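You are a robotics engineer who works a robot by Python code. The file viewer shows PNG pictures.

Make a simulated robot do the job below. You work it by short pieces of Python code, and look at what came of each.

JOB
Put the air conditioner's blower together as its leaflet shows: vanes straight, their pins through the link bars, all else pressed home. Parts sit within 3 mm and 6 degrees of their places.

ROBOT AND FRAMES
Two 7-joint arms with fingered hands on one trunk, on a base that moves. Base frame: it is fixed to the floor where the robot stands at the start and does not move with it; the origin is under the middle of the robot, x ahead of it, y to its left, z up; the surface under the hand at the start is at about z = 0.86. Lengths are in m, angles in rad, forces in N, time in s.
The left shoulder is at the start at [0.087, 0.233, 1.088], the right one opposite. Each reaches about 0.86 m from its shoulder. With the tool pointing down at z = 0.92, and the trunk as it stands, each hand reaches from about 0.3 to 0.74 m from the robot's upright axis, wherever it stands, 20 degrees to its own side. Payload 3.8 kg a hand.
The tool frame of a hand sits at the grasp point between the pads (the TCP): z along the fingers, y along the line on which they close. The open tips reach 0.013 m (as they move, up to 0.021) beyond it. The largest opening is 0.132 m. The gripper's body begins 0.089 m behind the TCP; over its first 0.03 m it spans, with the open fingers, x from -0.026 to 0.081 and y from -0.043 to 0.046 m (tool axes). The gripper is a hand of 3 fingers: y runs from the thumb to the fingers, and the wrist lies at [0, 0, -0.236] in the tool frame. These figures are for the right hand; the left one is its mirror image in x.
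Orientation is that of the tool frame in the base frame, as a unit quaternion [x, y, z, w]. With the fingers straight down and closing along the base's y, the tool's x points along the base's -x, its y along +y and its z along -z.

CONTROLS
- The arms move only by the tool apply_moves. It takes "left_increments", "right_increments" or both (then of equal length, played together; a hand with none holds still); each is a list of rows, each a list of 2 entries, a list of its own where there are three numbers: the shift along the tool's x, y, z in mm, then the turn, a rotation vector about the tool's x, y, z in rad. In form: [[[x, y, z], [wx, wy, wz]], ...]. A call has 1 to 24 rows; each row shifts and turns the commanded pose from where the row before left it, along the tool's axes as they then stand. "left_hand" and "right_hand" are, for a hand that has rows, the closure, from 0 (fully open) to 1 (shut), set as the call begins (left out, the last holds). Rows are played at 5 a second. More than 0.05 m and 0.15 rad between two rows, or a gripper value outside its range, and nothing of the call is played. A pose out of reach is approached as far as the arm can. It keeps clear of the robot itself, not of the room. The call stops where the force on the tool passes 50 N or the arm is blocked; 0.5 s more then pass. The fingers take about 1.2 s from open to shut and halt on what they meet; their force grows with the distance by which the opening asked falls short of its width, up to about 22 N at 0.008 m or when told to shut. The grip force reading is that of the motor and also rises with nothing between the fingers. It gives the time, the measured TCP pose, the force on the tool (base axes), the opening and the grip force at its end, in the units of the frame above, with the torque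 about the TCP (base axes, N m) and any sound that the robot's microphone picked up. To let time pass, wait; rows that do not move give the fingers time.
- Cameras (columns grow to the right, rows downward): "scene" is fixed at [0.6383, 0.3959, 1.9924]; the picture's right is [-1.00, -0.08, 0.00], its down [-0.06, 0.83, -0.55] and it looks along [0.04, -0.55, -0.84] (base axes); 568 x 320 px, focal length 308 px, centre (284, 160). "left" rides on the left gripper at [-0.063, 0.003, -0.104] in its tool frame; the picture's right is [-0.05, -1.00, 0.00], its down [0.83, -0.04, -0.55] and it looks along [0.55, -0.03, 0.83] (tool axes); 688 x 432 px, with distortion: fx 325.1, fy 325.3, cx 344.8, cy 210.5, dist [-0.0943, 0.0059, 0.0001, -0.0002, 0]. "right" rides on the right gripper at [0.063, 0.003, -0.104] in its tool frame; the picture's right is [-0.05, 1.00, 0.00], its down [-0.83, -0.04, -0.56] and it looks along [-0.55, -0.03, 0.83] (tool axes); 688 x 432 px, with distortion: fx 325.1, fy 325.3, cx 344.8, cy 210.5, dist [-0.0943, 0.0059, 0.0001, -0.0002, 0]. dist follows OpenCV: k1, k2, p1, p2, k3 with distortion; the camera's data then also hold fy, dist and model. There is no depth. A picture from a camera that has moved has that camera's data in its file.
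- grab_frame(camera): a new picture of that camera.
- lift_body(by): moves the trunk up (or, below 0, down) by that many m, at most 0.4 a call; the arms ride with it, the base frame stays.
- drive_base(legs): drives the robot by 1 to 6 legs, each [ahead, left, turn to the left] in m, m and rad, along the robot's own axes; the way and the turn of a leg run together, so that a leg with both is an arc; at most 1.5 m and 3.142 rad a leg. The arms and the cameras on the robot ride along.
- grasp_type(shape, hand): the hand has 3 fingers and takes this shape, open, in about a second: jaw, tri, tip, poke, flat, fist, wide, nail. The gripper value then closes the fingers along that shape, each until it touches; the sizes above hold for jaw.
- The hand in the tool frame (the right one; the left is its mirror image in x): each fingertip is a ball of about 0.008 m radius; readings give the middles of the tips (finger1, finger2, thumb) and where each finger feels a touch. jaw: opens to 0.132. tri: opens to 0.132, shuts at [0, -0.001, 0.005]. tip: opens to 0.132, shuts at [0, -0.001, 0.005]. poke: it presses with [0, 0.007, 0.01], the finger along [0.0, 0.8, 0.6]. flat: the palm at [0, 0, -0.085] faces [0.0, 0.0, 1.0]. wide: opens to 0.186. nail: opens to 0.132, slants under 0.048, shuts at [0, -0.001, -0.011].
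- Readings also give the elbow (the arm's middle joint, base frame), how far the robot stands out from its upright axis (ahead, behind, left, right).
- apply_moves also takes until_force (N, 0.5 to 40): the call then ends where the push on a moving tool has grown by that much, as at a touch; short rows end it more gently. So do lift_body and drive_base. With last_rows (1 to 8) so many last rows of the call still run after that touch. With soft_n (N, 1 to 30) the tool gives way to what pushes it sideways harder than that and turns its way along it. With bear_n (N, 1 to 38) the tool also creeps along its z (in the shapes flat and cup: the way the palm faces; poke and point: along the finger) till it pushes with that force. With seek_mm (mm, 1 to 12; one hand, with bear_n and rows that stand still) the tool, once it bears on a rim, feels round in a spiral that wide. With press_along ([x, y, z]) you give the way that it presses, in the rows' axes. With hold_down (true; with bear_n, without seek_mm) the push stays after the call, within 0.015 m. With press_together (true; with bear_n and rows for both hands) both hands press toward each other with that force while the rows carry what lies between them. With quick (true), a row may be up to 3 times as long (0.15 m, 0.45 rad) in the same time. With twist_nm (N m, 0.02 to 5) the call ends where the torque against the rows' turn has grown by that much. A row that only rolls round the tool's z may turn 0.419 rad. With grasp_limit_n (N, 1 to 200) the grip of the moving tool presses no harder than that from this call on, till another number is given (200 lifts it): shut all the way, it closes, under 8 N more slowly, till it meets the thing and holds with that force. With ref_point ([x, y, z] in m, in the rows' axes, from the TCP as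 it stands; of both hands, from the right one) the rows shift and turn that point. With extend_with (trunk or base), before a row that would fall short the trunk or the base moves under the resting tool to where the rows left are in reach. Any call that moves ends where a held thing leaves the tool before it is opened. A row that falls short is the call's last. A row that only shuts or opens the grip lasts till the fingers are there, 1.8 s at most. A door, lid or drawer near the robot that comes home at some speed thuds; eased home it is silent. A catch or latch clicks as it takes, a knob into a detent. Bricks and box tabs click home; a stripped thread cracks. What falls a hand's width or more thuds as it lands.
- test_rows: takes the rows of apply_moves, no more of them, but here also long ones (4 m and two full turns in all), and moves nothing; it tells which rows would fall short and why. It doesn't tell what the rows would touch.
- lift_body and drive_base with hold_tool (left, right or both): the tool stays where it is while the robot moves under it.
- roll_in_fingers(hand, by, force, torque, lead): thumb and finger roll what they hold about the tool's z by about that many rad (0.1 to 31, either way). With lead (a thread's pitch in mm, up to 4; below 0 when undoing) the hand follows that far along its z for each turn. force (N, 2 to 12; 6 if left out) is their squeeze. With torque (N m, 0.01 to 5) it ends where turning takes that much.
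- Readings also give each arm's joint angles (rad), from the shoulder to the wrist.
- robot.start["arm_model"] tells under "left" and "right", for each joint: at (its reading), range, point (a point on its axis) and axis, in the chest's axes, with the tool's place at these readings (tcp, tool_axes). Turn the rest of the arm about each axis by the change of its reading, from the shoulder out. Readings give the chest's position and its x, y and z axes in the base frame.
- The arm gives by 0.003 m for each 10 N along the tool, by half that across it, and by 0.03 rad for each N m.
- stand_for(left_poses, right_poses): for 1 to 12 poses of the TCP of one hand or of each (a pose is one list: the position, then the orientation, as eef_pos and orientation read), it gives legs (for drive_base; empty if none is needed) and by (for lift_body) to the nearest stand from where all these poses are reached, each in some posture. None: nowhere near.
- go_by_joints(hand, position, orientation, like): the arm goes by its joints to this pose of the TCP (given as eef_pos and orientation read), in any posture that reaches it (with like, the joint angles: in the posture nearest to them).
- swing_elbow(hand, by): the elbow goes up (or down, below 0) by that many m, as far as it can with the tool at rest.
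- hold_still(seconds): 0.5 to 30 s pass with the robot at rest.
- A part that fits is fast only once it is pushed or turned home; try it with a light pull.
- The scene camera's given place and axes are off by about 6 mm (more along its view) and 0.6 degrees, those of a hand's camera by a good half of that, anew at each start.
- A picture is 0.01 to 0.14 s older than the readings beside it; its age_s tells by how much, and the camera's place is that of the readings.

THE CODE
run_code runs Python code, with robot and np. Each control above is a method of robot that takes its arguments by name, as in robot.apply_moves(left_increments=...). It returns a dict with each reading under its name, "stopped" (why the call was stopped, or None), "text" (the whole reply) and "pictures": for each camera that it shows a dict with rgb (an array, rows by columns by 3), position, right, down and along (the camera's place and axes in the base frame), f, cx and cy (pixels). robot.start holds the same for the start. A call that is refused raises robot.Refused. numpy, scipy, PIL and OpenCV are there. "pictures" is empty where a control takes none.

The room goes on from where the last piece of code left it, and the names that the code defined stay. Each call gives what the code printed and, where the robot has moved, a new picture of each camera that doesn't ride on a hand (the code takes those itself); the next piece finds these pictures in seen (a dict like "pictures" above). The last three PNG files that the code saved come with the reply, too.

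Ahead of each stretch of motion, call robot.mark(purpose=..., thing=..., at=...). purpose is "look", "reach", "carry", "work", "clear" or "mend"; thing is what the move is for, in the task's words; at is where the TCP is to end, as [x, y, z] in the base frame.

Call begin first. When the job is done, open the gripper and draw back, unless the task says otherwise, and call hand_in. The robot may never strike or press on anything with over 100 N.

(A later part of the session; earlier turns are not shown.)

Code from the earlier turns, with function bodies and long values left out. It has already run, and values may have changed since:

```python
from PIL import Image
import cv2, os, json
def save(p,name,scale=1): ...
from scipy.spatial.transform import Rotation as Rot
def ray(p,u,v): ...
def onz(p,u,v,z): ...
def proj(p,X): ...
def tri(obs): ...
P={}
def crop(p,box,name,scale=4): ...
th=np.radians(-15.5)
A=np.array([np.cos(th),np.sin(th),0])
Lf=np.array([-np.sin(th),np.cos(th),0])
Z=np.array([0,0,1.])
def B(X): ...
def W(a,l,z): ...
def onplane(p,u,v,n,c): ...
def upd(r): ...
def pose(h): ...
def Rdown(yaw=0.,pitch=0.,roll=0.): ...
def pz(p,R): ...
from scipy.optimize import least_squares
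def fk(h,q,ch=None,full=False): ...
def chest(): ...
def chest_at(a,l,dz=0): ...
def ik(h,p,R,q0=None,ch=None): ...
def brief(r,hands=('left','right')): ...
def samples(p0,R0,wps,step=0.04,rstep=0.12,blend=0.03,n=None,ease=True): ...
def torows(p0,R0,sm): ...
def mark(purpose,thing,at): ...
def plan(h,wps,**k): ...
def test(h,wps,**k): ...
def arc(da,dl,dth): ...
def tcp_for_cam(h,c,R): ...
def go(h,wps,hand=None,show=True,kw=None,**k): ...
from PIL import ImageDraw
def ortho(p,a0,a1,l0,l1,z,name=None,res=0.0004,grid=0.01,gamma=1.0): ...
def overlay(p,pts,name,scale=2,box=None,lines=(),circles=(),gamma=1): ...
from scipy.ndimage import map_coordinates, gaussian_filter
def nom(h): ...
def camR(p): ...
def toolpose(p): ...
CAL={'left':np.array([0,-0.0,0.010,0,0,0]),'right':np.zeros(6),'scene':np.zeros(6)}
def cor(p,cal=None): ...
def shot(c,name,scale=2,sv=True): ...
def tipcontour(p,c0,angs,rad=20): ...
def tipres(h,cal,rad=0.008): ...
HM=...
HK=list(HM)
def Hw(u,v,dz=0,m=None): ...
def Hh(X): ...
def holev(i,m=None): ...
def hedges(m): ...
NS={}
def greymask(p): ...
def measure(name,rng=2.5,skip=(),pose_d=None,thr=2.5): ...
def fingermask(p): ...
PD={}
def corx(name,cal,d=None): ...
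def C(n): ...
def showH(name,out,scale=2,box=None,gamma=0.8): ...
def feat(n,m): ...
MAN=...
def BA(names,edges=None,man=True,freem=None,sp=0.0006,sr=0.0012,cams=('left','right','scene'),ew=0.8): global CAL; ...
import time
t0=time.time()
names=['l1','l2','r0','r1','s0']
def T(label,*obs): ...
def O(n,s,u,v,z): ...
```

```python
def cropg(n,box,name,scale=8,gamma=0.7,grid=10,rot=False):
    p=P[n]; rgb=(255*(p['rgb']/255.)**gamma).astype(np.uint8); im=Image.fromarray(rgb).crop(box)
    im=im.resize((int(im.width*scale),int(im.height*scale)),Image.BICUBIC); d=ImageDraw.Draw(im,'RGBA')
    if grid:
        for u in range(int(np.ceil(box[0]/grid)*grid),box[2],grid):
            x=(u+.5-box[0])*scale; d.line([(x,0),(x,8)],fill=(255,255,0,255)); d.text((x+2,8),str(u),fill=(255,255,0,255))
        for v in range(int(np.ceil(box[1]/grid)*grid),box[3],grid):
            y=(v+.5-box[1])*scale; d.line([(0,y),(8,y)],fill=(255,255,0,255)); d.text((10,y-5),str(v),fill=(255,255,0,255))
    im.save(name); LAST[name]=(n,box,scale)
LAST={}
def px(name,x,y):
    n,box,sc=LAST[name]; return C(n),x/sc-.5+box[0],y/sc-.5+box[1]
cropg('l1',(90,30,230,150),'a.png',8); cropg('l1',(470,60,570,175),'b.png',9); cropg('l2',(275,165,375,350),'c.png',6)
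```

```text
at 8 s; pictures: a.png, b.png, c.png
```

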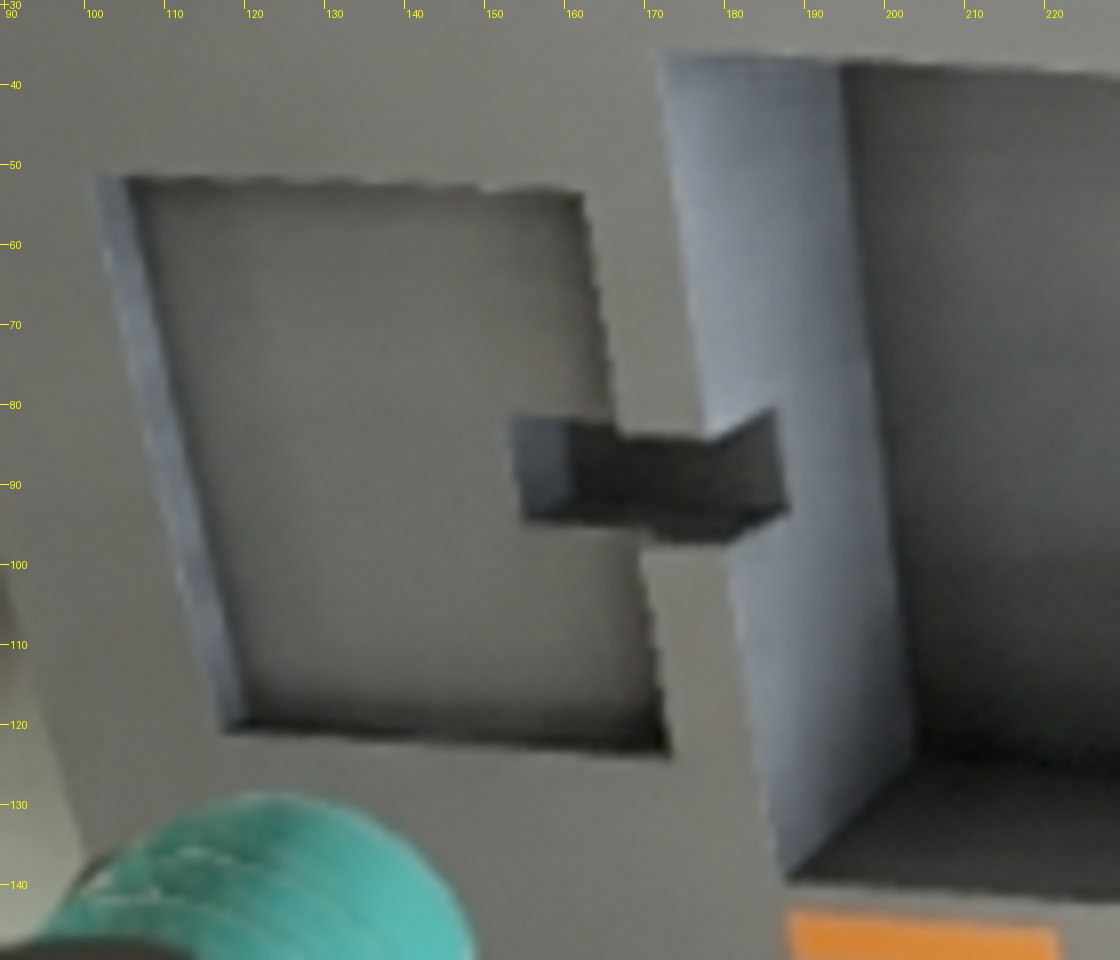

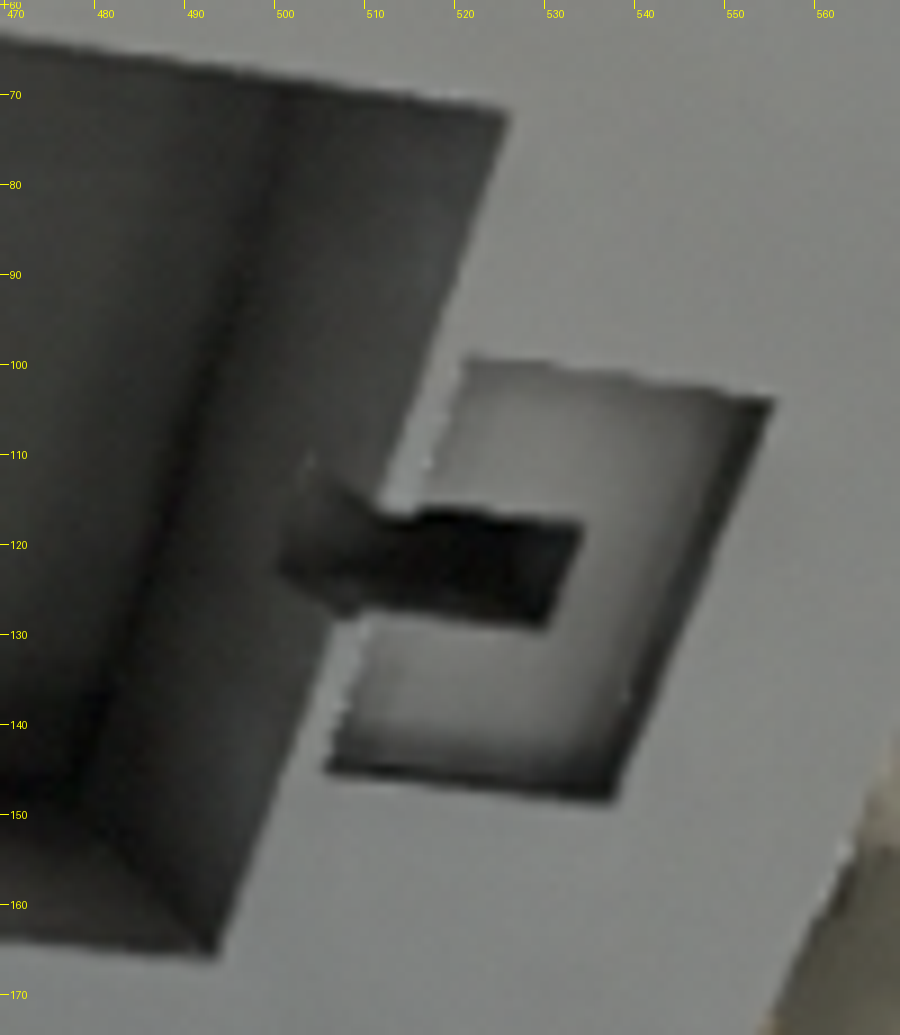

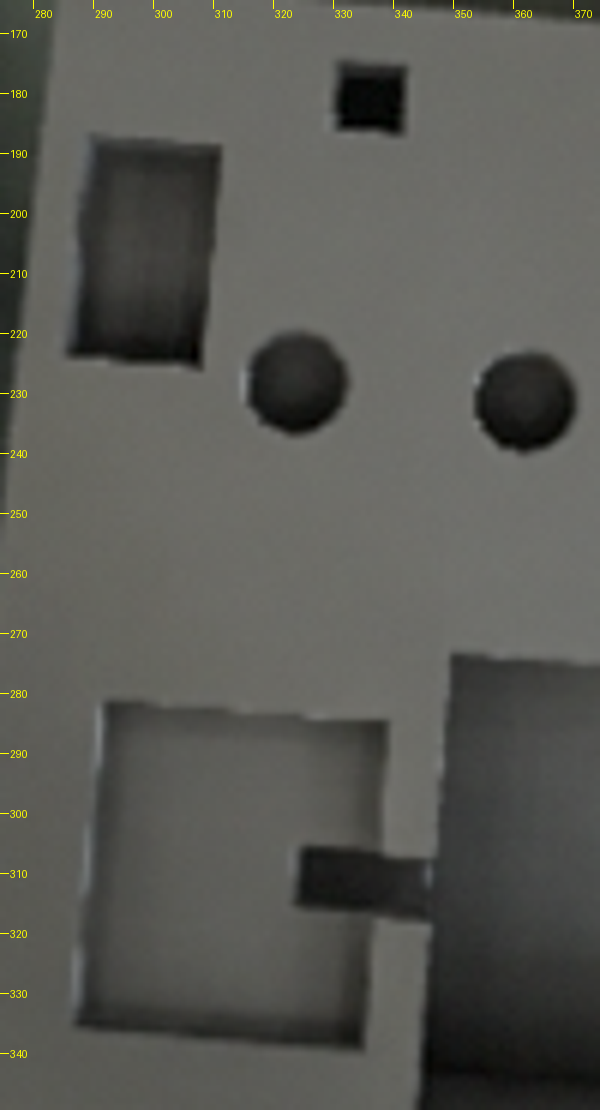

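```python
def HU(): return Hw(1,0)-Hw(0,0)
def HV(): return Hw(0,1)-Hw(0,0)
def onv(o,v): return Hh(onplane(*o,HV(),Hw(0,v)@HV()))
def onu(o,u): return Hh(onplane(*o,HU(),Hw(u,0)@HU()))
def ond(o,dz): return Hh(onz(*o,HM['z']+dz))
print('slot top',ond(px('a.png',708,437),0),ond(px('a.png',725,543),0))
print('slot bottom',onv(px('a.png',775,408),HM['well_v1']),onv(px('a.png',790,512),HM['well_v1']))
print('well bottom',onv(px('a.png',916,750),HM['well_v1']))
d=onv(px('a.png',128,180),HM['mot_v']+HM['mot_dv']); print('mot pocket bottom',d,onv(px('a.png',243,715),HM['mot_v']+HM['mot_dv']))
print('slot end L',ond(px('a.png',510,414),d[2]),ond(px('a.png',522,520),d[2]),ond(px('c.png',297,847),d[2]),ond(px('c.png',292,906),d[2]))
print('slot end R',ond(px('b.png',585,523),d[2]),ond(px('b.png',547,630),d[2]))
print('grn bottom',onv(px('b.png',735,410),HM['grn_v']-HM['grn_dv']))
for z in (0.894,0.90):
    print(z,O('s0',3,679,735,z),O('s0',3,936,828,z))
```

```text
slot top [-0.0346  0.1284  0.    ] [-0.0453  0.1283  0.    ]
slot bottom [-0.0349  0.128  -0.0152] [-0.046   0.128  -0.0154]
well bottom [-0.0814  0.128  -0.0411]
mot pocket bottom [-0.0127  0.1888 -0.0047] [-0.0683  0.1888 -0.0034]
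slot end L [-0.0345  0.1517 -0.0047] [-0.0455  0.1525 -0.0047] [-0.0351  0.1526 -0.0047] [-0.0456  0.1527 -0.0047]
slot end R [-0.0345 -0.1719 -0.0047] [-0.0453 -0.1722 -0.0047]
grn bottom [-0.0221 -0.1833 -0.0056]
0.894 [0.8142 0.3004 0.894 ] [0.4954 0.2982 0.894 ]
0.9 [0.8125 0.3017 0.9   ] [0.4954 0.2995 0.9   ]
at 8 s; pictures: none, as the robot has not moved
```

```python
# keep track of the commanded pose
CMD={'left':None,'right':None}
def meas(h,n=None):
    p=robot.grab_frame(camera=h)['pictures'][h] if n is None else P[n]; p['cam']=h
    t,R=toolpose(p); t2,R2=pose(h)
    return (t+t2)/2,R*Rot.from_rotvec(0.5*(R.inv()*R2).as_rotvec())
def cmdpose(h): return CMD[h] if CMD[h] is not None else meas(h)
def plan(h,wps,**k):
    p0,R0=cmdpose(h); return torows(p0,R0,samples(p0,R0,wps,**k))
def brief(r,hands=('left','right')):
    s=f"t={r['clock']:.1f} stopped={r['stopped']}"
    for h in hands:
        p=np.array(r[h+'_eef_pos']); R=Rot.from_quat(r[h+'_orientation'])
        e=(Rot.from_euler('z',-th)*R*(Rot.from_euler('z',-th)*Rdown()).inv()).as_euler('ZYX',degrees=True)
        s+=f"\n {h}: B={B(p)} H={Hh(p)} ypr={np.round([e[0],-e[1],e[2]],2)} F={np.round(B(np.array(r[h+'_ft_force'])),1)} M={np.round(B(np.array(r[h+'_moment'])),2)} w={r[h+'_width']} g={r[h+'_grip_force']} q={np.round(r[h+'_joint angles'],2)}"
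        if CMD[h] is not None: s+=f"\n   meas-cmd mm {np.round(B(p-CMD[h][0])*1000,1)} deg {np.round(np.degrees(B((R*CMD[h][1].inv()).as_rotvec())),2)}"
    known=set(k+':' for k in robot.start.keys())
    extra=[l for l in r['text'].split('\n') if not any(l.startswith(k) for k in known) and 'pictures' not in l and 'joints allow' not in l]
    if extra: s+='\n '+' | '.join(extra)
    print(s)
def go(h,wps,hand=None,show=True,kw=None,still=0,**k):
    rows=plan(h,wps,**k)+[[[0,0,0],[0,0,0]]]*still; kw=dict(kw or {})
    while rows:
        a={h+'_increments':rows[:24]}; rows=rows[24:]
        if hand is not None: a[h+'_hand']=float(hand)
        r=upd(robot.apply_moves(**a,**kw))
        if r['stopped']: break
    CMD[h]=None if (r['stopped'] or 'bear_n' in kw or 'soft_n' in kw) else (np.array(wps[-1][0],float),wps[-1][1])
    if show: brief(r,(h,))
    return r
Rm=Rdown(0,95); pm=tcp_for_cam('left',W(0.69,0.075,1.375),Rm)
Rv=Rdown(0,33); pv=W(0.66,0.225,1.12)
test('left',[(pm,Rm),(pv,Rv)])
mark('reach','fan wheel',W(0.655,0.30,0.91))
go('left',[(pm,Rm)]); shot('left','l4',scale=2.5)
go('left',[(pv,Rv)]); shot('left','l5',scale=2.5);
```

```text
14 rows: every row is in reach
left fingertips at the last pose, as now bent (base frame): [[0.729, 0.109, 1.125], [0.71, 0.114, 1.112], [0.679, -0.032, 1.119]]
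t=9.0 stopped=None
 left: B=[0.7962 0.0695 1.3231] H=[0.162  0.1926 0.3988] ypr=[-179.33   84.69  179.2 ] F=[-0.1  0.2  0.1] M=[-0.03  0.    0.02] w=0.1319 g=0.1 q=[ 2.32  1.43 -1.21  2.03 -2.6   1.19 -0.23]
   meas-cmd mm [-2.9 -2.5  1.8] deg [ 0.07 -0.31 -0.13]
t=11.7 stopped=None
 left: B=[0.6607 0.2269 1.1249] H=[0.0208 0.3449 0.2006] ypr=[-0.14 33.31  0.12] F=[-0.2  0.3 -0.1] M=[0.01 0.01 0.01] w=0.1319 g=0.0 q=[ 2.27  1.85 -1.18  1.99 -1.43  1.53 -0.88]
   meas-cmd mm [0.7 1.9 4.9] deg [ 0.1  -0.31 -0.07]
at 12 s; pictures: scene, l4.png, l5.png
```

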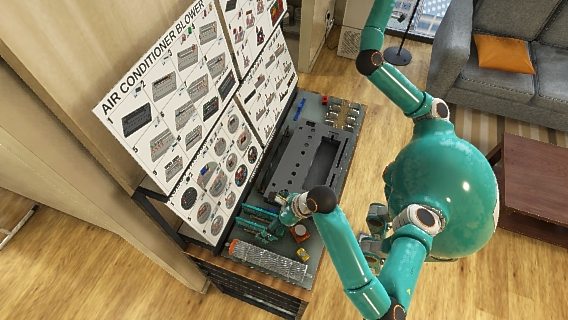

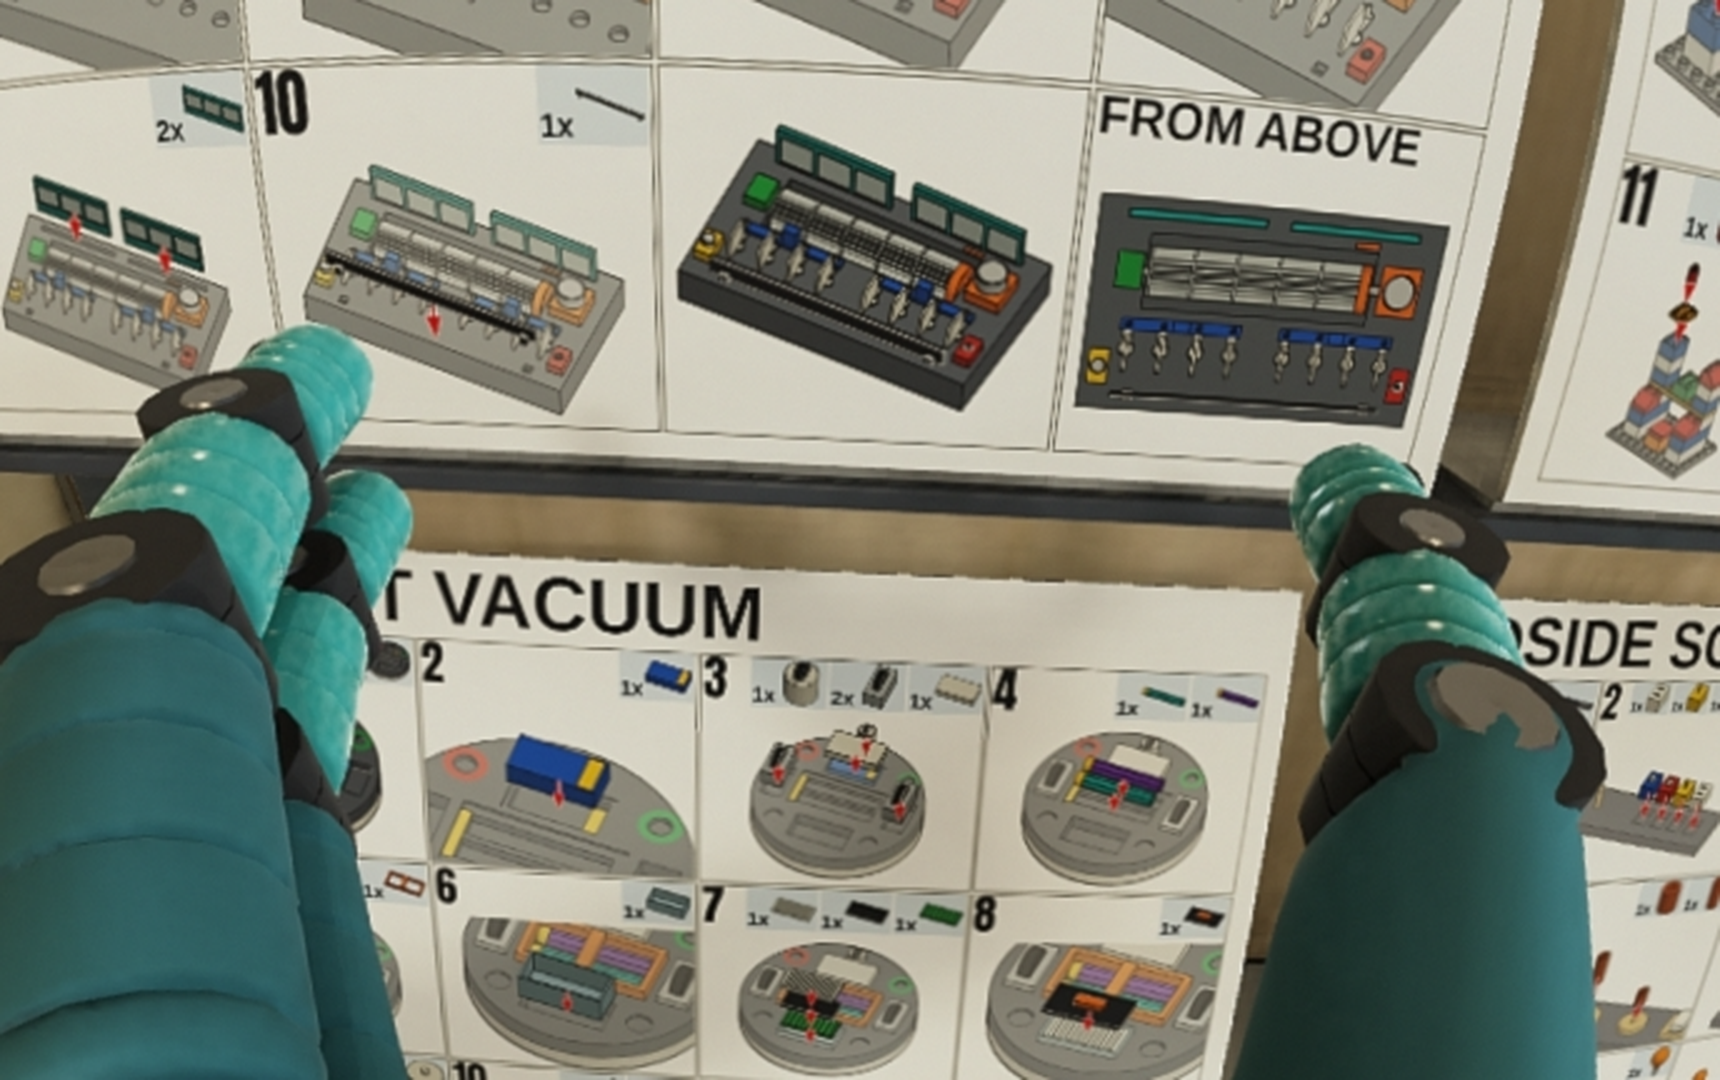

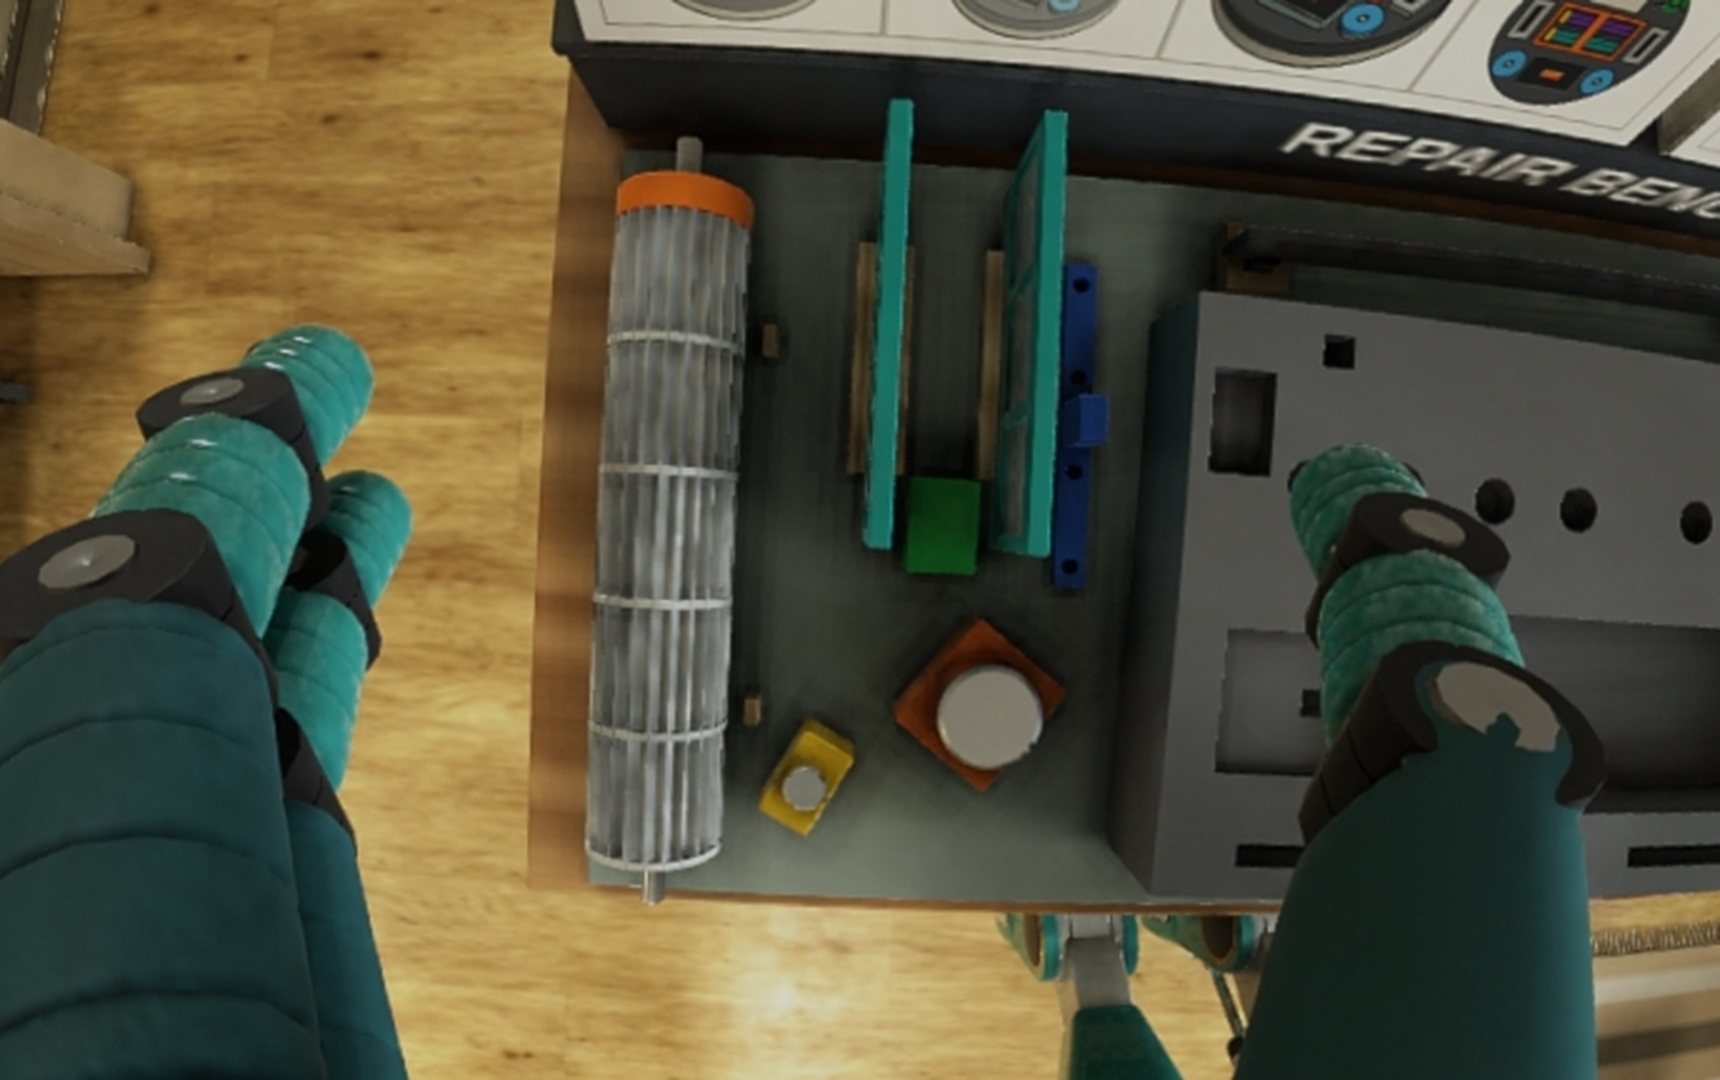

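```python
def cmdpose(h): return meas(h)
names=['l1','l2','l5','r0','r1','s0']
for rg in (2.5,1.5):
    E={n:measure(n,rg,skip=('out',) if n[0]!='l' else ()) for n in names}; BA(names,E)
print({k:round(float(v),4) for k,v in HM.items()}); print(CAL)
cropg('l4',(260,30,590,180),'a.png',5,gamma=0.9)
cropg('l5',(225,30,460,200),'b.png',6); cropg('l5',(225,190,460,370),'c.png',6)
```

```text
l1 369 med|d| 0.11 pose corr mm/mrad [-0.1  0.2  0.1  0.6  0.2 -0. ]
l2 436 med|d| 0.12 pose corr mm/mrad [ 0.2 -0.5  0.1 -0.7 -0.4  0.9]
l5 243 med|d| 0.13 pose corr mm/mrad [-0.2  0.3 -0.1  0.   0.2 -0.6]
r0 244 med|d| 0.1 pose corr mm/mrad [-0.2  0.2 -0.2  0.4  0.3  0. ]
r1 97 med|d| 0.1 pose corr mm/mrad [ 0.3 -0.2  0.1 -0.1 -0.3 -0.7]
s0 333 med|d| 0.19 pose corr mm/mrad [0. 0. 0. 0. 0. 0.]
l1 368 med|d| 0.11 pose corr mm/mrad [-0.1  0.2  0.2  0.6  0.3 -0.1]
l2 428 med|d| 0.11 pose corr mm/mrad [ 0.2 -0.5  0.1 -0.7 -0.4  0.9]
l5 244 med|d| 0.11 pose corr mm/mrad [-0.2  0.3 -0.1 -0.   0.1 -0.6]
r0 236 med|d| 0.1 pose corr mm/mrad [-0.2  0.2 -0.1  0.4  0.3 -0. ]
r1 96 med|d| 0.1 pose corr mm/mrad [ 0.3 -0.2  0.1 -0.1 -0.3 -0.7]
s0 429 med|d| 0.12 pose corr mm/mrad [0. 0. 0. 0. 0. 0.]
{'a': 0.6272, 'l': -0.1171, 'yaw': -0.037, 'z': 0.9246, 'hu': 0.1202, 'hv': 0.2105, 'hole_u': 0.048, 'hole_v0': 0.0331, 'hole_p': 0.0421, 'hole_r': 0.0093, 'blk_u': 0.07, 'blk_v': 0.1895, 'blk_du': 0.0207, 'blk_dv': 0.0127, 'flp_u': 0.1022, 'flp_v': 0.1504, 'flp_d': 0.0066, 'ax_u': -0.0402, 'mot_v': 0.1633, 'mot_du': 0.0289, 'mot_dv': 0.0259, 'well_du': 0.042, 'well_v1': 0.1279, 'well_v0': -0.1477, 'grn_v': -0.1674, 'grn_du': 0.0208, 'grn_dv': 0.0158, 'slt_u': -0.1023, 'slt_v': 0.0952, 'slt_du': 0.0046, 'slt_dv': 0.0808}
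{'left': array([ 0.0031, -0.0003,  0.0108,  0.0013, -0.0035,  0.0003]), 'right': array([ 0.0025, -0.0021,  0.0017,  0.002 ,  0.0015,  0.0055]), 'scene': array([ 0.0005,  0.0017,  0.0089, -0.0117,  0.005 , -0.0001])}
at 12 s; pictures: a.png, b.png, c.png
```

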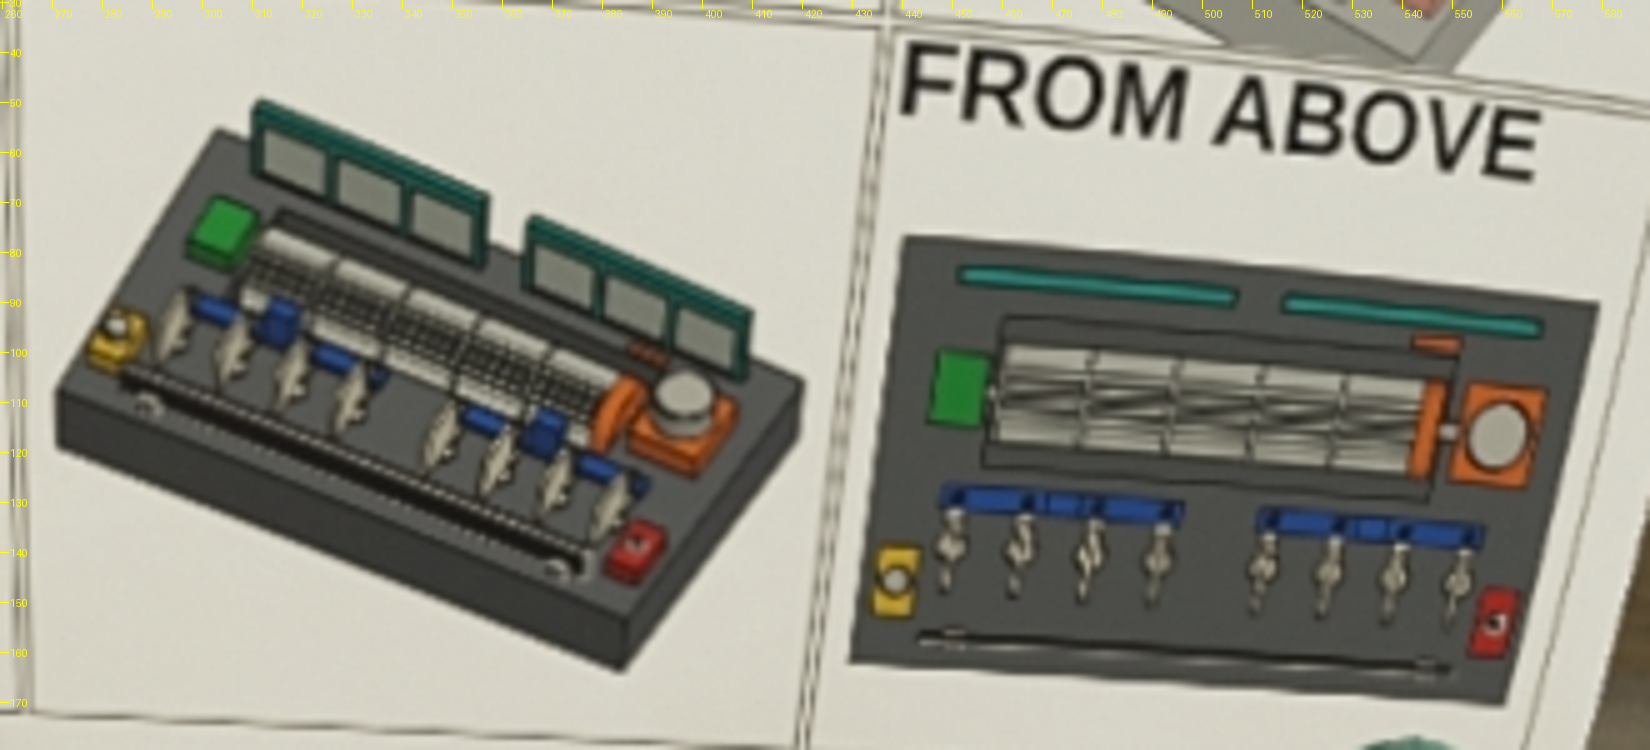

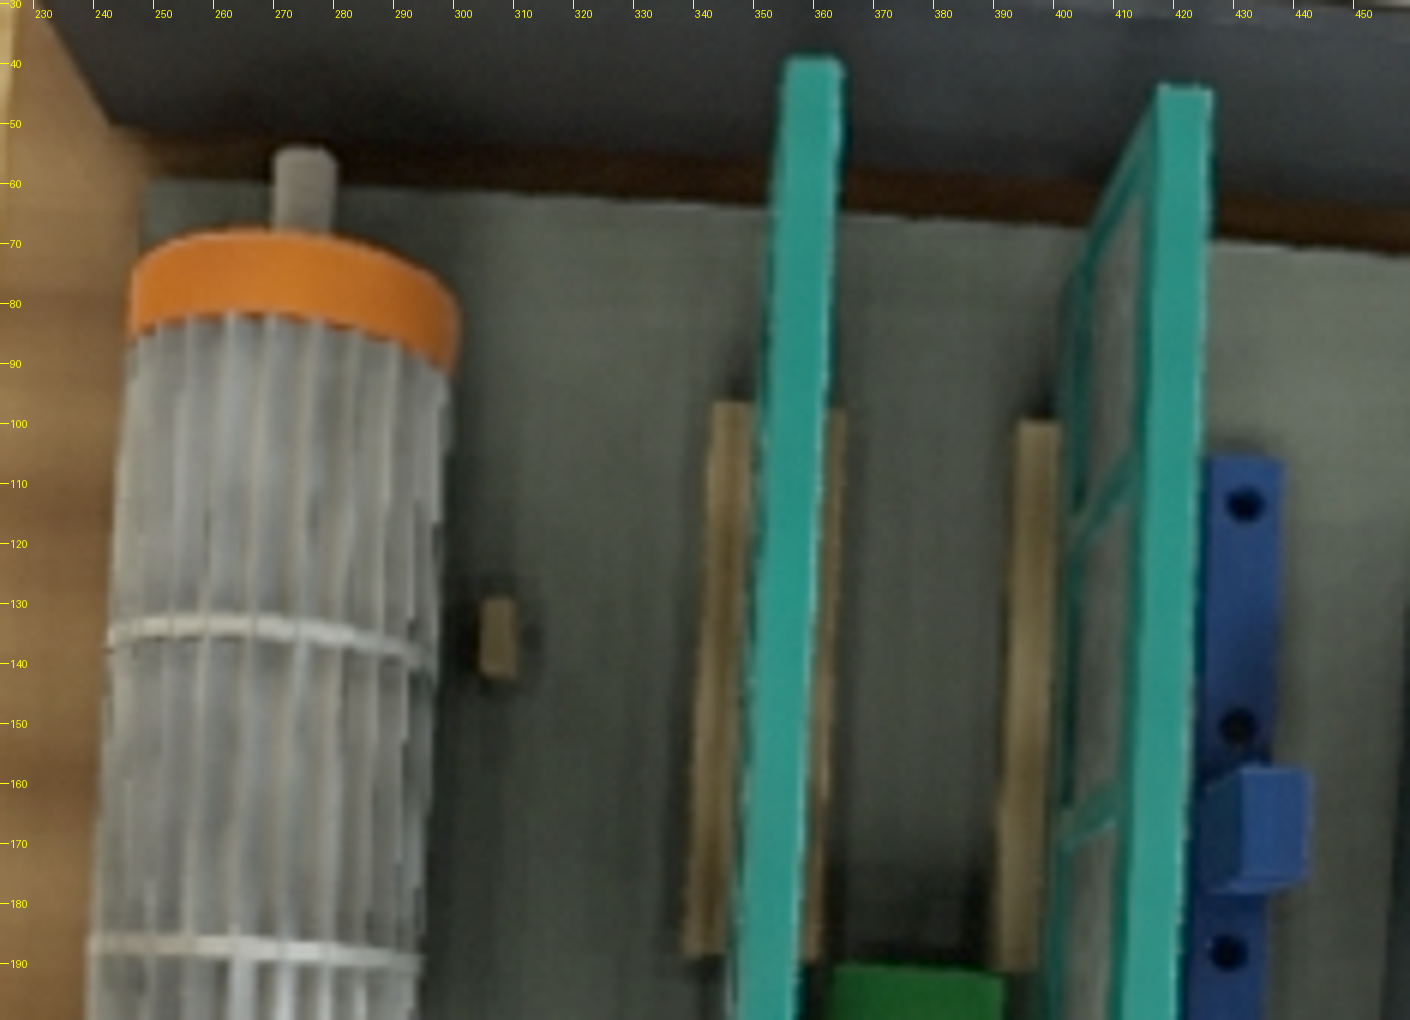

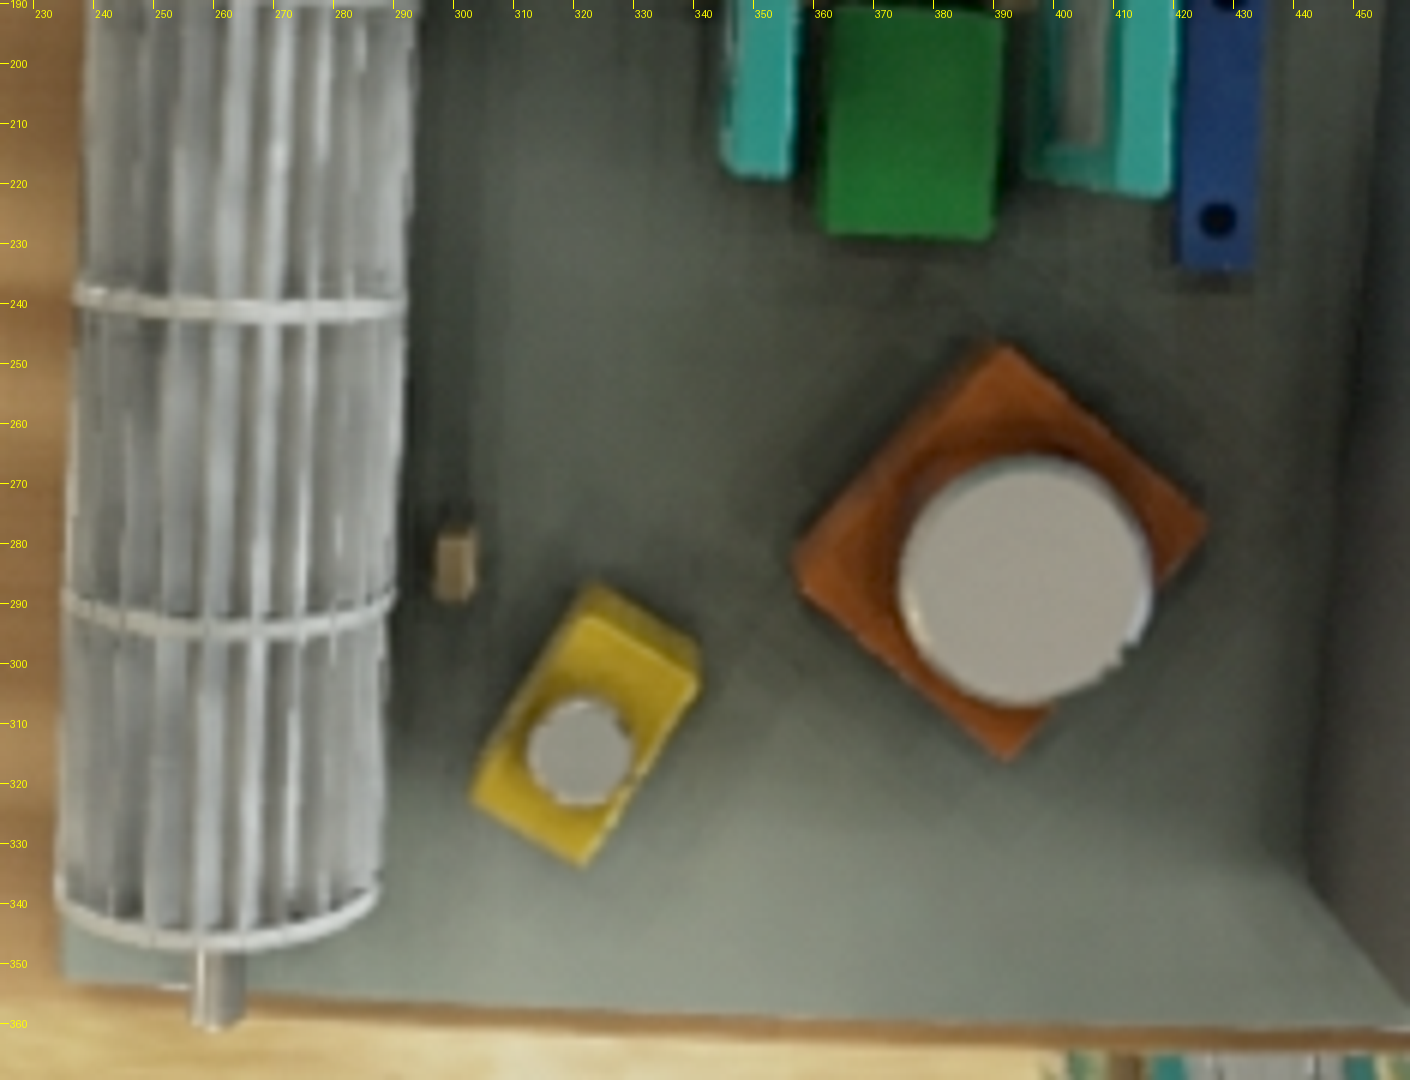

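```python
def pc(n,box,sc,x,y): return C(n),x/sc-.5+box[0],y/sc-.5+box[1]
l2a=lambda x,y:pc('l2',(120,85),4.5,x,y)
l5b=lambda x,y:pc('l5',(225,30),6,x,y)
l5c=lambda x,y:pc('l5',(225,190),6,x,y)
s0b=lambda x,y:pc('s0',(215,190),10,x,y)
def TT(label,*o):
    X,e=tri(o); print(label,B(X),np.round(np.array(e)*1000,1)); return X
def OZ(o,z): return B(onz(*o,z))
TT('shaft far top',l5b(305,148),l2a(50,137))
TT('motor top',l5c(1025,580),l2a(402,1026))
TT('motor far corner',l5c(1005,345),l2a(441,868))
TT('motor left corner',l5c(796,580),l2a(298,1027))
TT('motor near corner',l5c(1008,764),l2a(428,1158))
TT('yellow knob',l5c(581,752),l2a(133,1138))
TT('yellow far',l5c(594,612),l2a(157,1040)); TT('yellow right',l5c(702,680),l2a(221,1097)); TT('yellow near',l5c(583,868),l2a(142,1220))
TT('green NL',l5c(823,235),l2a(329,793)); TT('green NR',l5c(993,241),l2a(436,798))
TT('f1 far R',l5b(845,60),l2a(265,80)); TT('f1 near R',l5c(793,182),l2a(172,738))
TT('f2 far R',l5b(1214,88),l2a(488,88)); TT('f2 near R',l5c(1170,199),l2a(411,757)); TT('f2 far L',l5b(1158,85),l2a(457,86)); TT('f2 near L',l5c(1113,196),l2a(380,755))
TT('link h far',l5b(1245,504),l2a(651,340)); TT('link h near',l5c(1218,220),l2a(615,787)); TT('link knob FL',l5b(1243,766),l2a(592,508)); TT('link knob NR',l5b(1306,886),l2a(633,587))
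TT('chock',l5c(455,570),l2a(97,1016))
for z in (0.897,0.9):
    print('fan z',z)
    for nm,a,b in [('orange',l5b(130,290),l5b(460,320)),('r1',l5b(108,635),l5b(438,665)),('r2',l5b(88,943),l5b(422,965)),('r3',l5c(74,294),l5c(406,305)),('r4',l5c(63,598),l5c(395,600)),('end',l5c(55,885),l5c(382,890)),('sh',l5b(275,160),l5b(338,165)),('sh',l5c(192,1018),l5c(245,1020))]:
        a,b=OZ(a,z),OZ(b,z); print(nm,(a+b)/2,np.linalg.norm(a-b))
print(B(C('l5')['position']))
```

```text
shaft far top [0.8169 0.2967 0.8992] [0.3 0.3]
motor top [0.583  0.1638 0.9132] [0.1 0.1]
motor far corner [0.6199 0.165  0.8906] [0.3 0.3]
motor left corner [0.5766 0.2003 0.8902] [0.2 0.2]
motor near corner [0.5462 0.1616 0.895 ] [0.6 0.6]
yellow knob [0.5479 0.2368 0.9018] [0.1 0.1]
yellow far [0.5713 0.2357 0.8959] [0.6 0.6]
yellow right [0.5593 0.2165 0.8968] [0.4 0.4]
yellow near [0.5255 0.2359 0.8966] [0.3 0.3]
green NL [0.6379 0.198  0.8881] [0.2 0.2]
green NR [0.6381 0.1679 0.8903] [0.2 0.2]
f1 far R [0.8097 0.2063 0.9513] [0.1 0.1]
f1 near R [0.6496 0.2077 0.9525] [0.7 0.7]
f2 far R [0.8092 0.1505 0.9512] [0.3 0.3]
f2 near R [0.6488 0.1522 0.9514] [0.2 0.2]
f2 far L [0.81   0.1588 0.9497] [0.1 0.1]
f2 near L [0.6489 0.1602 0.9492] [0.2 0.2]
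link h far [0.7691 0.1232 0.8769] [0.2 0.2]
link h near [0.643  0.1237 0.8766] [0.4 0.4]
link knob FL [0.7156 0.1292 0.9016] [0.2 0.2]
link knob NR [0.6954 0.117  0.9006] [0.2 0.2]
chock [0.5737 0.2618 0.8805] [0.2 0.2]
fan z 0.897
orange [0.7898 0.2974 0.897 ] 0.058431802131328744
r1 [0.7286 0.298  0.897 ] 0.05781703182021575
r2 [0.6758 0.2986 0.897 ] 0.05817560055628755
r3 [0.6229 0.2991 0.897 ] 0.05781494461371448
r4 [0.5705 0.2994 0.897 ] 0.05816891790343113
end [0.5189 0.3    0.897 ] 0.05791603544031767
sh [0.8157 0.2968 0.897 ] 0.01120225303230749
sh [0.4949 0.2994 0.897 ] 0.009438106903971212
fan z 0.9
orange [0.7887 0.2968 0.9   ] 0.05791159981847961
r1 [0.728  0.2973 0.9   ] 0.057302302638881496
r2 [0.6756 0.298  0.9   ] 0.05765767913581269
r3 [0.6232 0.2985 0.9   ] 0.05730023401420739
r4 [0.5713 0.2987 0.9   ] 0.057651055976782314
end [0.5201 0.2993 0.9   ] 0.05740042485689962
sh [0.8143 0.2961 0.9   ] 0.011102522445127739
sh [0.4964 0.2987 0.9   ] 0.009354082026057486
[0.6578 0.2253 1.234 ]
at 12 s; pictures: none, as the robot has not moved
```

```python
FAN=W(0.6553,0.2978,0.899); Rf=Rdown(-0.47)
r=go('left',[(FAN+[0,0,0.085],Rf)],hand=0.42)
print(r['left_fingertips'])
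shot('left','l6',scale=2); shot('scene','s1',sv=False); cropg('s1',(215,160,345,300),'b.png',7,gamma=0.9)
```

```text
t=13.5 stopped=None
 left: B=[0.6553 0.2964 0.9816] H=[0.0129 0.4143 0.057 ] ypr=[-0.13 -0.08 -0.24] F=[ 0.6 -0.3  0. ] M=[-0.01 -0.   -0.01] w=0.0774 g=0.1 q=[ 2.16  1.7  -1.5   1.61 -1.28  1.68 -1.19]
   meas-cmd mm [ 0.  -1.4 -2.4] deg [-0.24  0.08  0.34]
[[-0.0119, 0.0457, 0.0063], [0.0124, 0.0456, 0.0056], [-0.0006, -0.048, 0.0045]]
at 13 s; pictures: scene, l6.png, b.png
```

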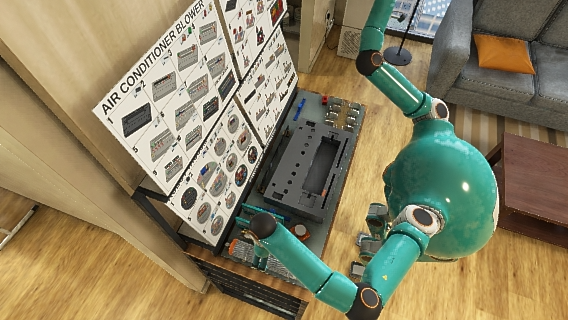

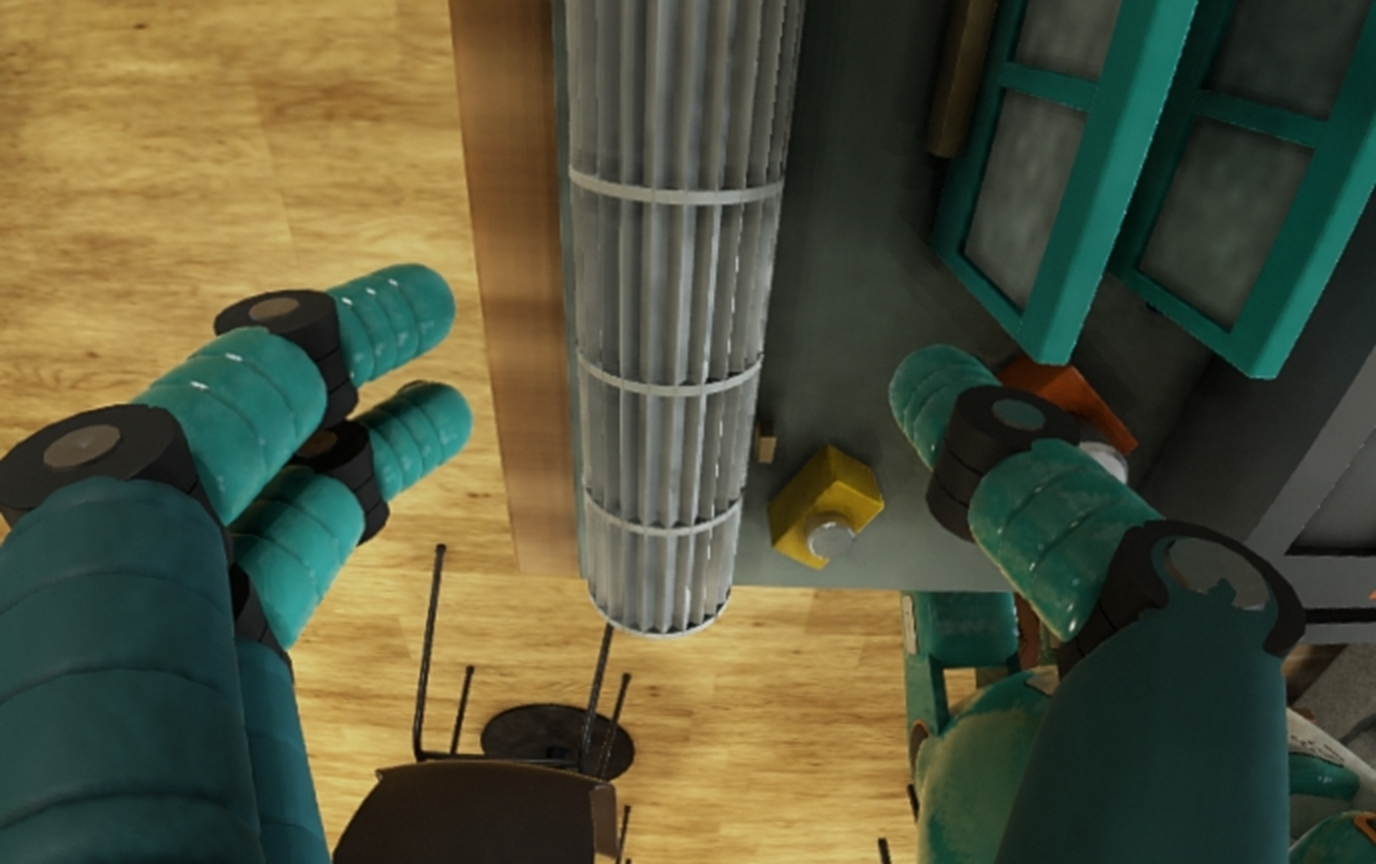

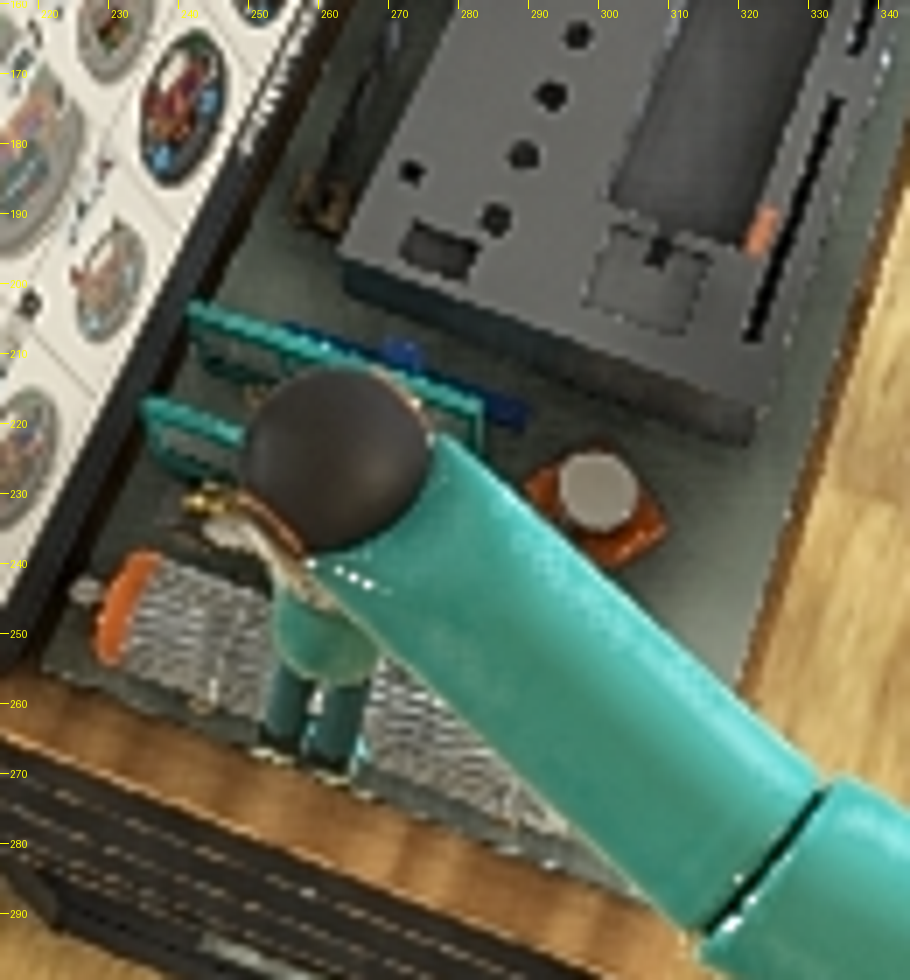

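```python
def intool(n,u,v,x,s=2):
    t,R=toolpose(P[n]); q=cor(P[n]); ex=R.apply([1,0,0]); X=onplane(q,(u+.5)/s-.5,(v+.5)/s-.5,ex,t@ex+x); return R.inv().apply(X-t)
for n,pts in (('l0',[(170,314,-.0215),(69,449,-.023),(1146,418,-.010),(1195,565,-.012)]),('l6',[(274,308,-.0215),(83,446,-.023),(1020,413,-.010),(1216,573,-.012)])):
    print(n,[intool(n,*a) for a in pts])
print('joint rims',intool('l6',215,325,-.0215),intool('l6',335,305,-.0215),intool('l6',0,490,-.023),intool('l6',180,430,-.023),intool('l6',1120,560,-.012),intool('l6',1303,620,-.012))
l6p=lambda x,y:(C('l6'),x/2-.25,y/2-.25)
for nm,a,b in [('r2',l6p(569,172),l6p(784,185)),('r3',l6p(577,355),l6p(763,363)),('r4',l6p(583,497),l6p(744,504))]:
    a,b=OZ(a,0.899),OZ(b,0.899); print(nm,(a+b)/2,np.linalg.norm(a-b))
TT('ring2 top',l6p(680,197),l5b(250,945))
print(B(meas('left','l6')[0]))
```

```text
l0 [array([-0.0215,  0.0669, -0.0204]), array([-0.023 ,  0.0546, -0.0519]), array([-0.01  , -0.0712, -0.0171]), array([-0.012 , -0.0561, -0.0496])]
l6 [array([-0.0215,  0.0534, -0.0178]), array([-0.023 ,  0.0535, -0.0513]), array([-0.01  , -0.0505, -0.0174]), array([-0.012 , -0.0579, -0.0508])]
joint rims [-0.0215  0.0584 -0.0233] [-0.0215  0.0455 -0.0163] [-0.023   0.0566 -0.058 ] [-0.023   0.0456 -0.0481] [-0.012  -0.0475 -0.049 ] [-0.012  -0.0639 -0.0574]
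r2 [0.6729 0.2967 0.899 ] 0.05699498438388865
r3 [0.6187 0.2968 0.899 ] 0.05725308499972377
r4 [0.5617 0.2974 0.899 ] 0.05741693186943362
ring2 top [0.675  0.2947 0.9235] [1.3 1.3]
[0.6557 0.2961 0.9812]
at 13 s; pictures: none, as the robot has not moved
```

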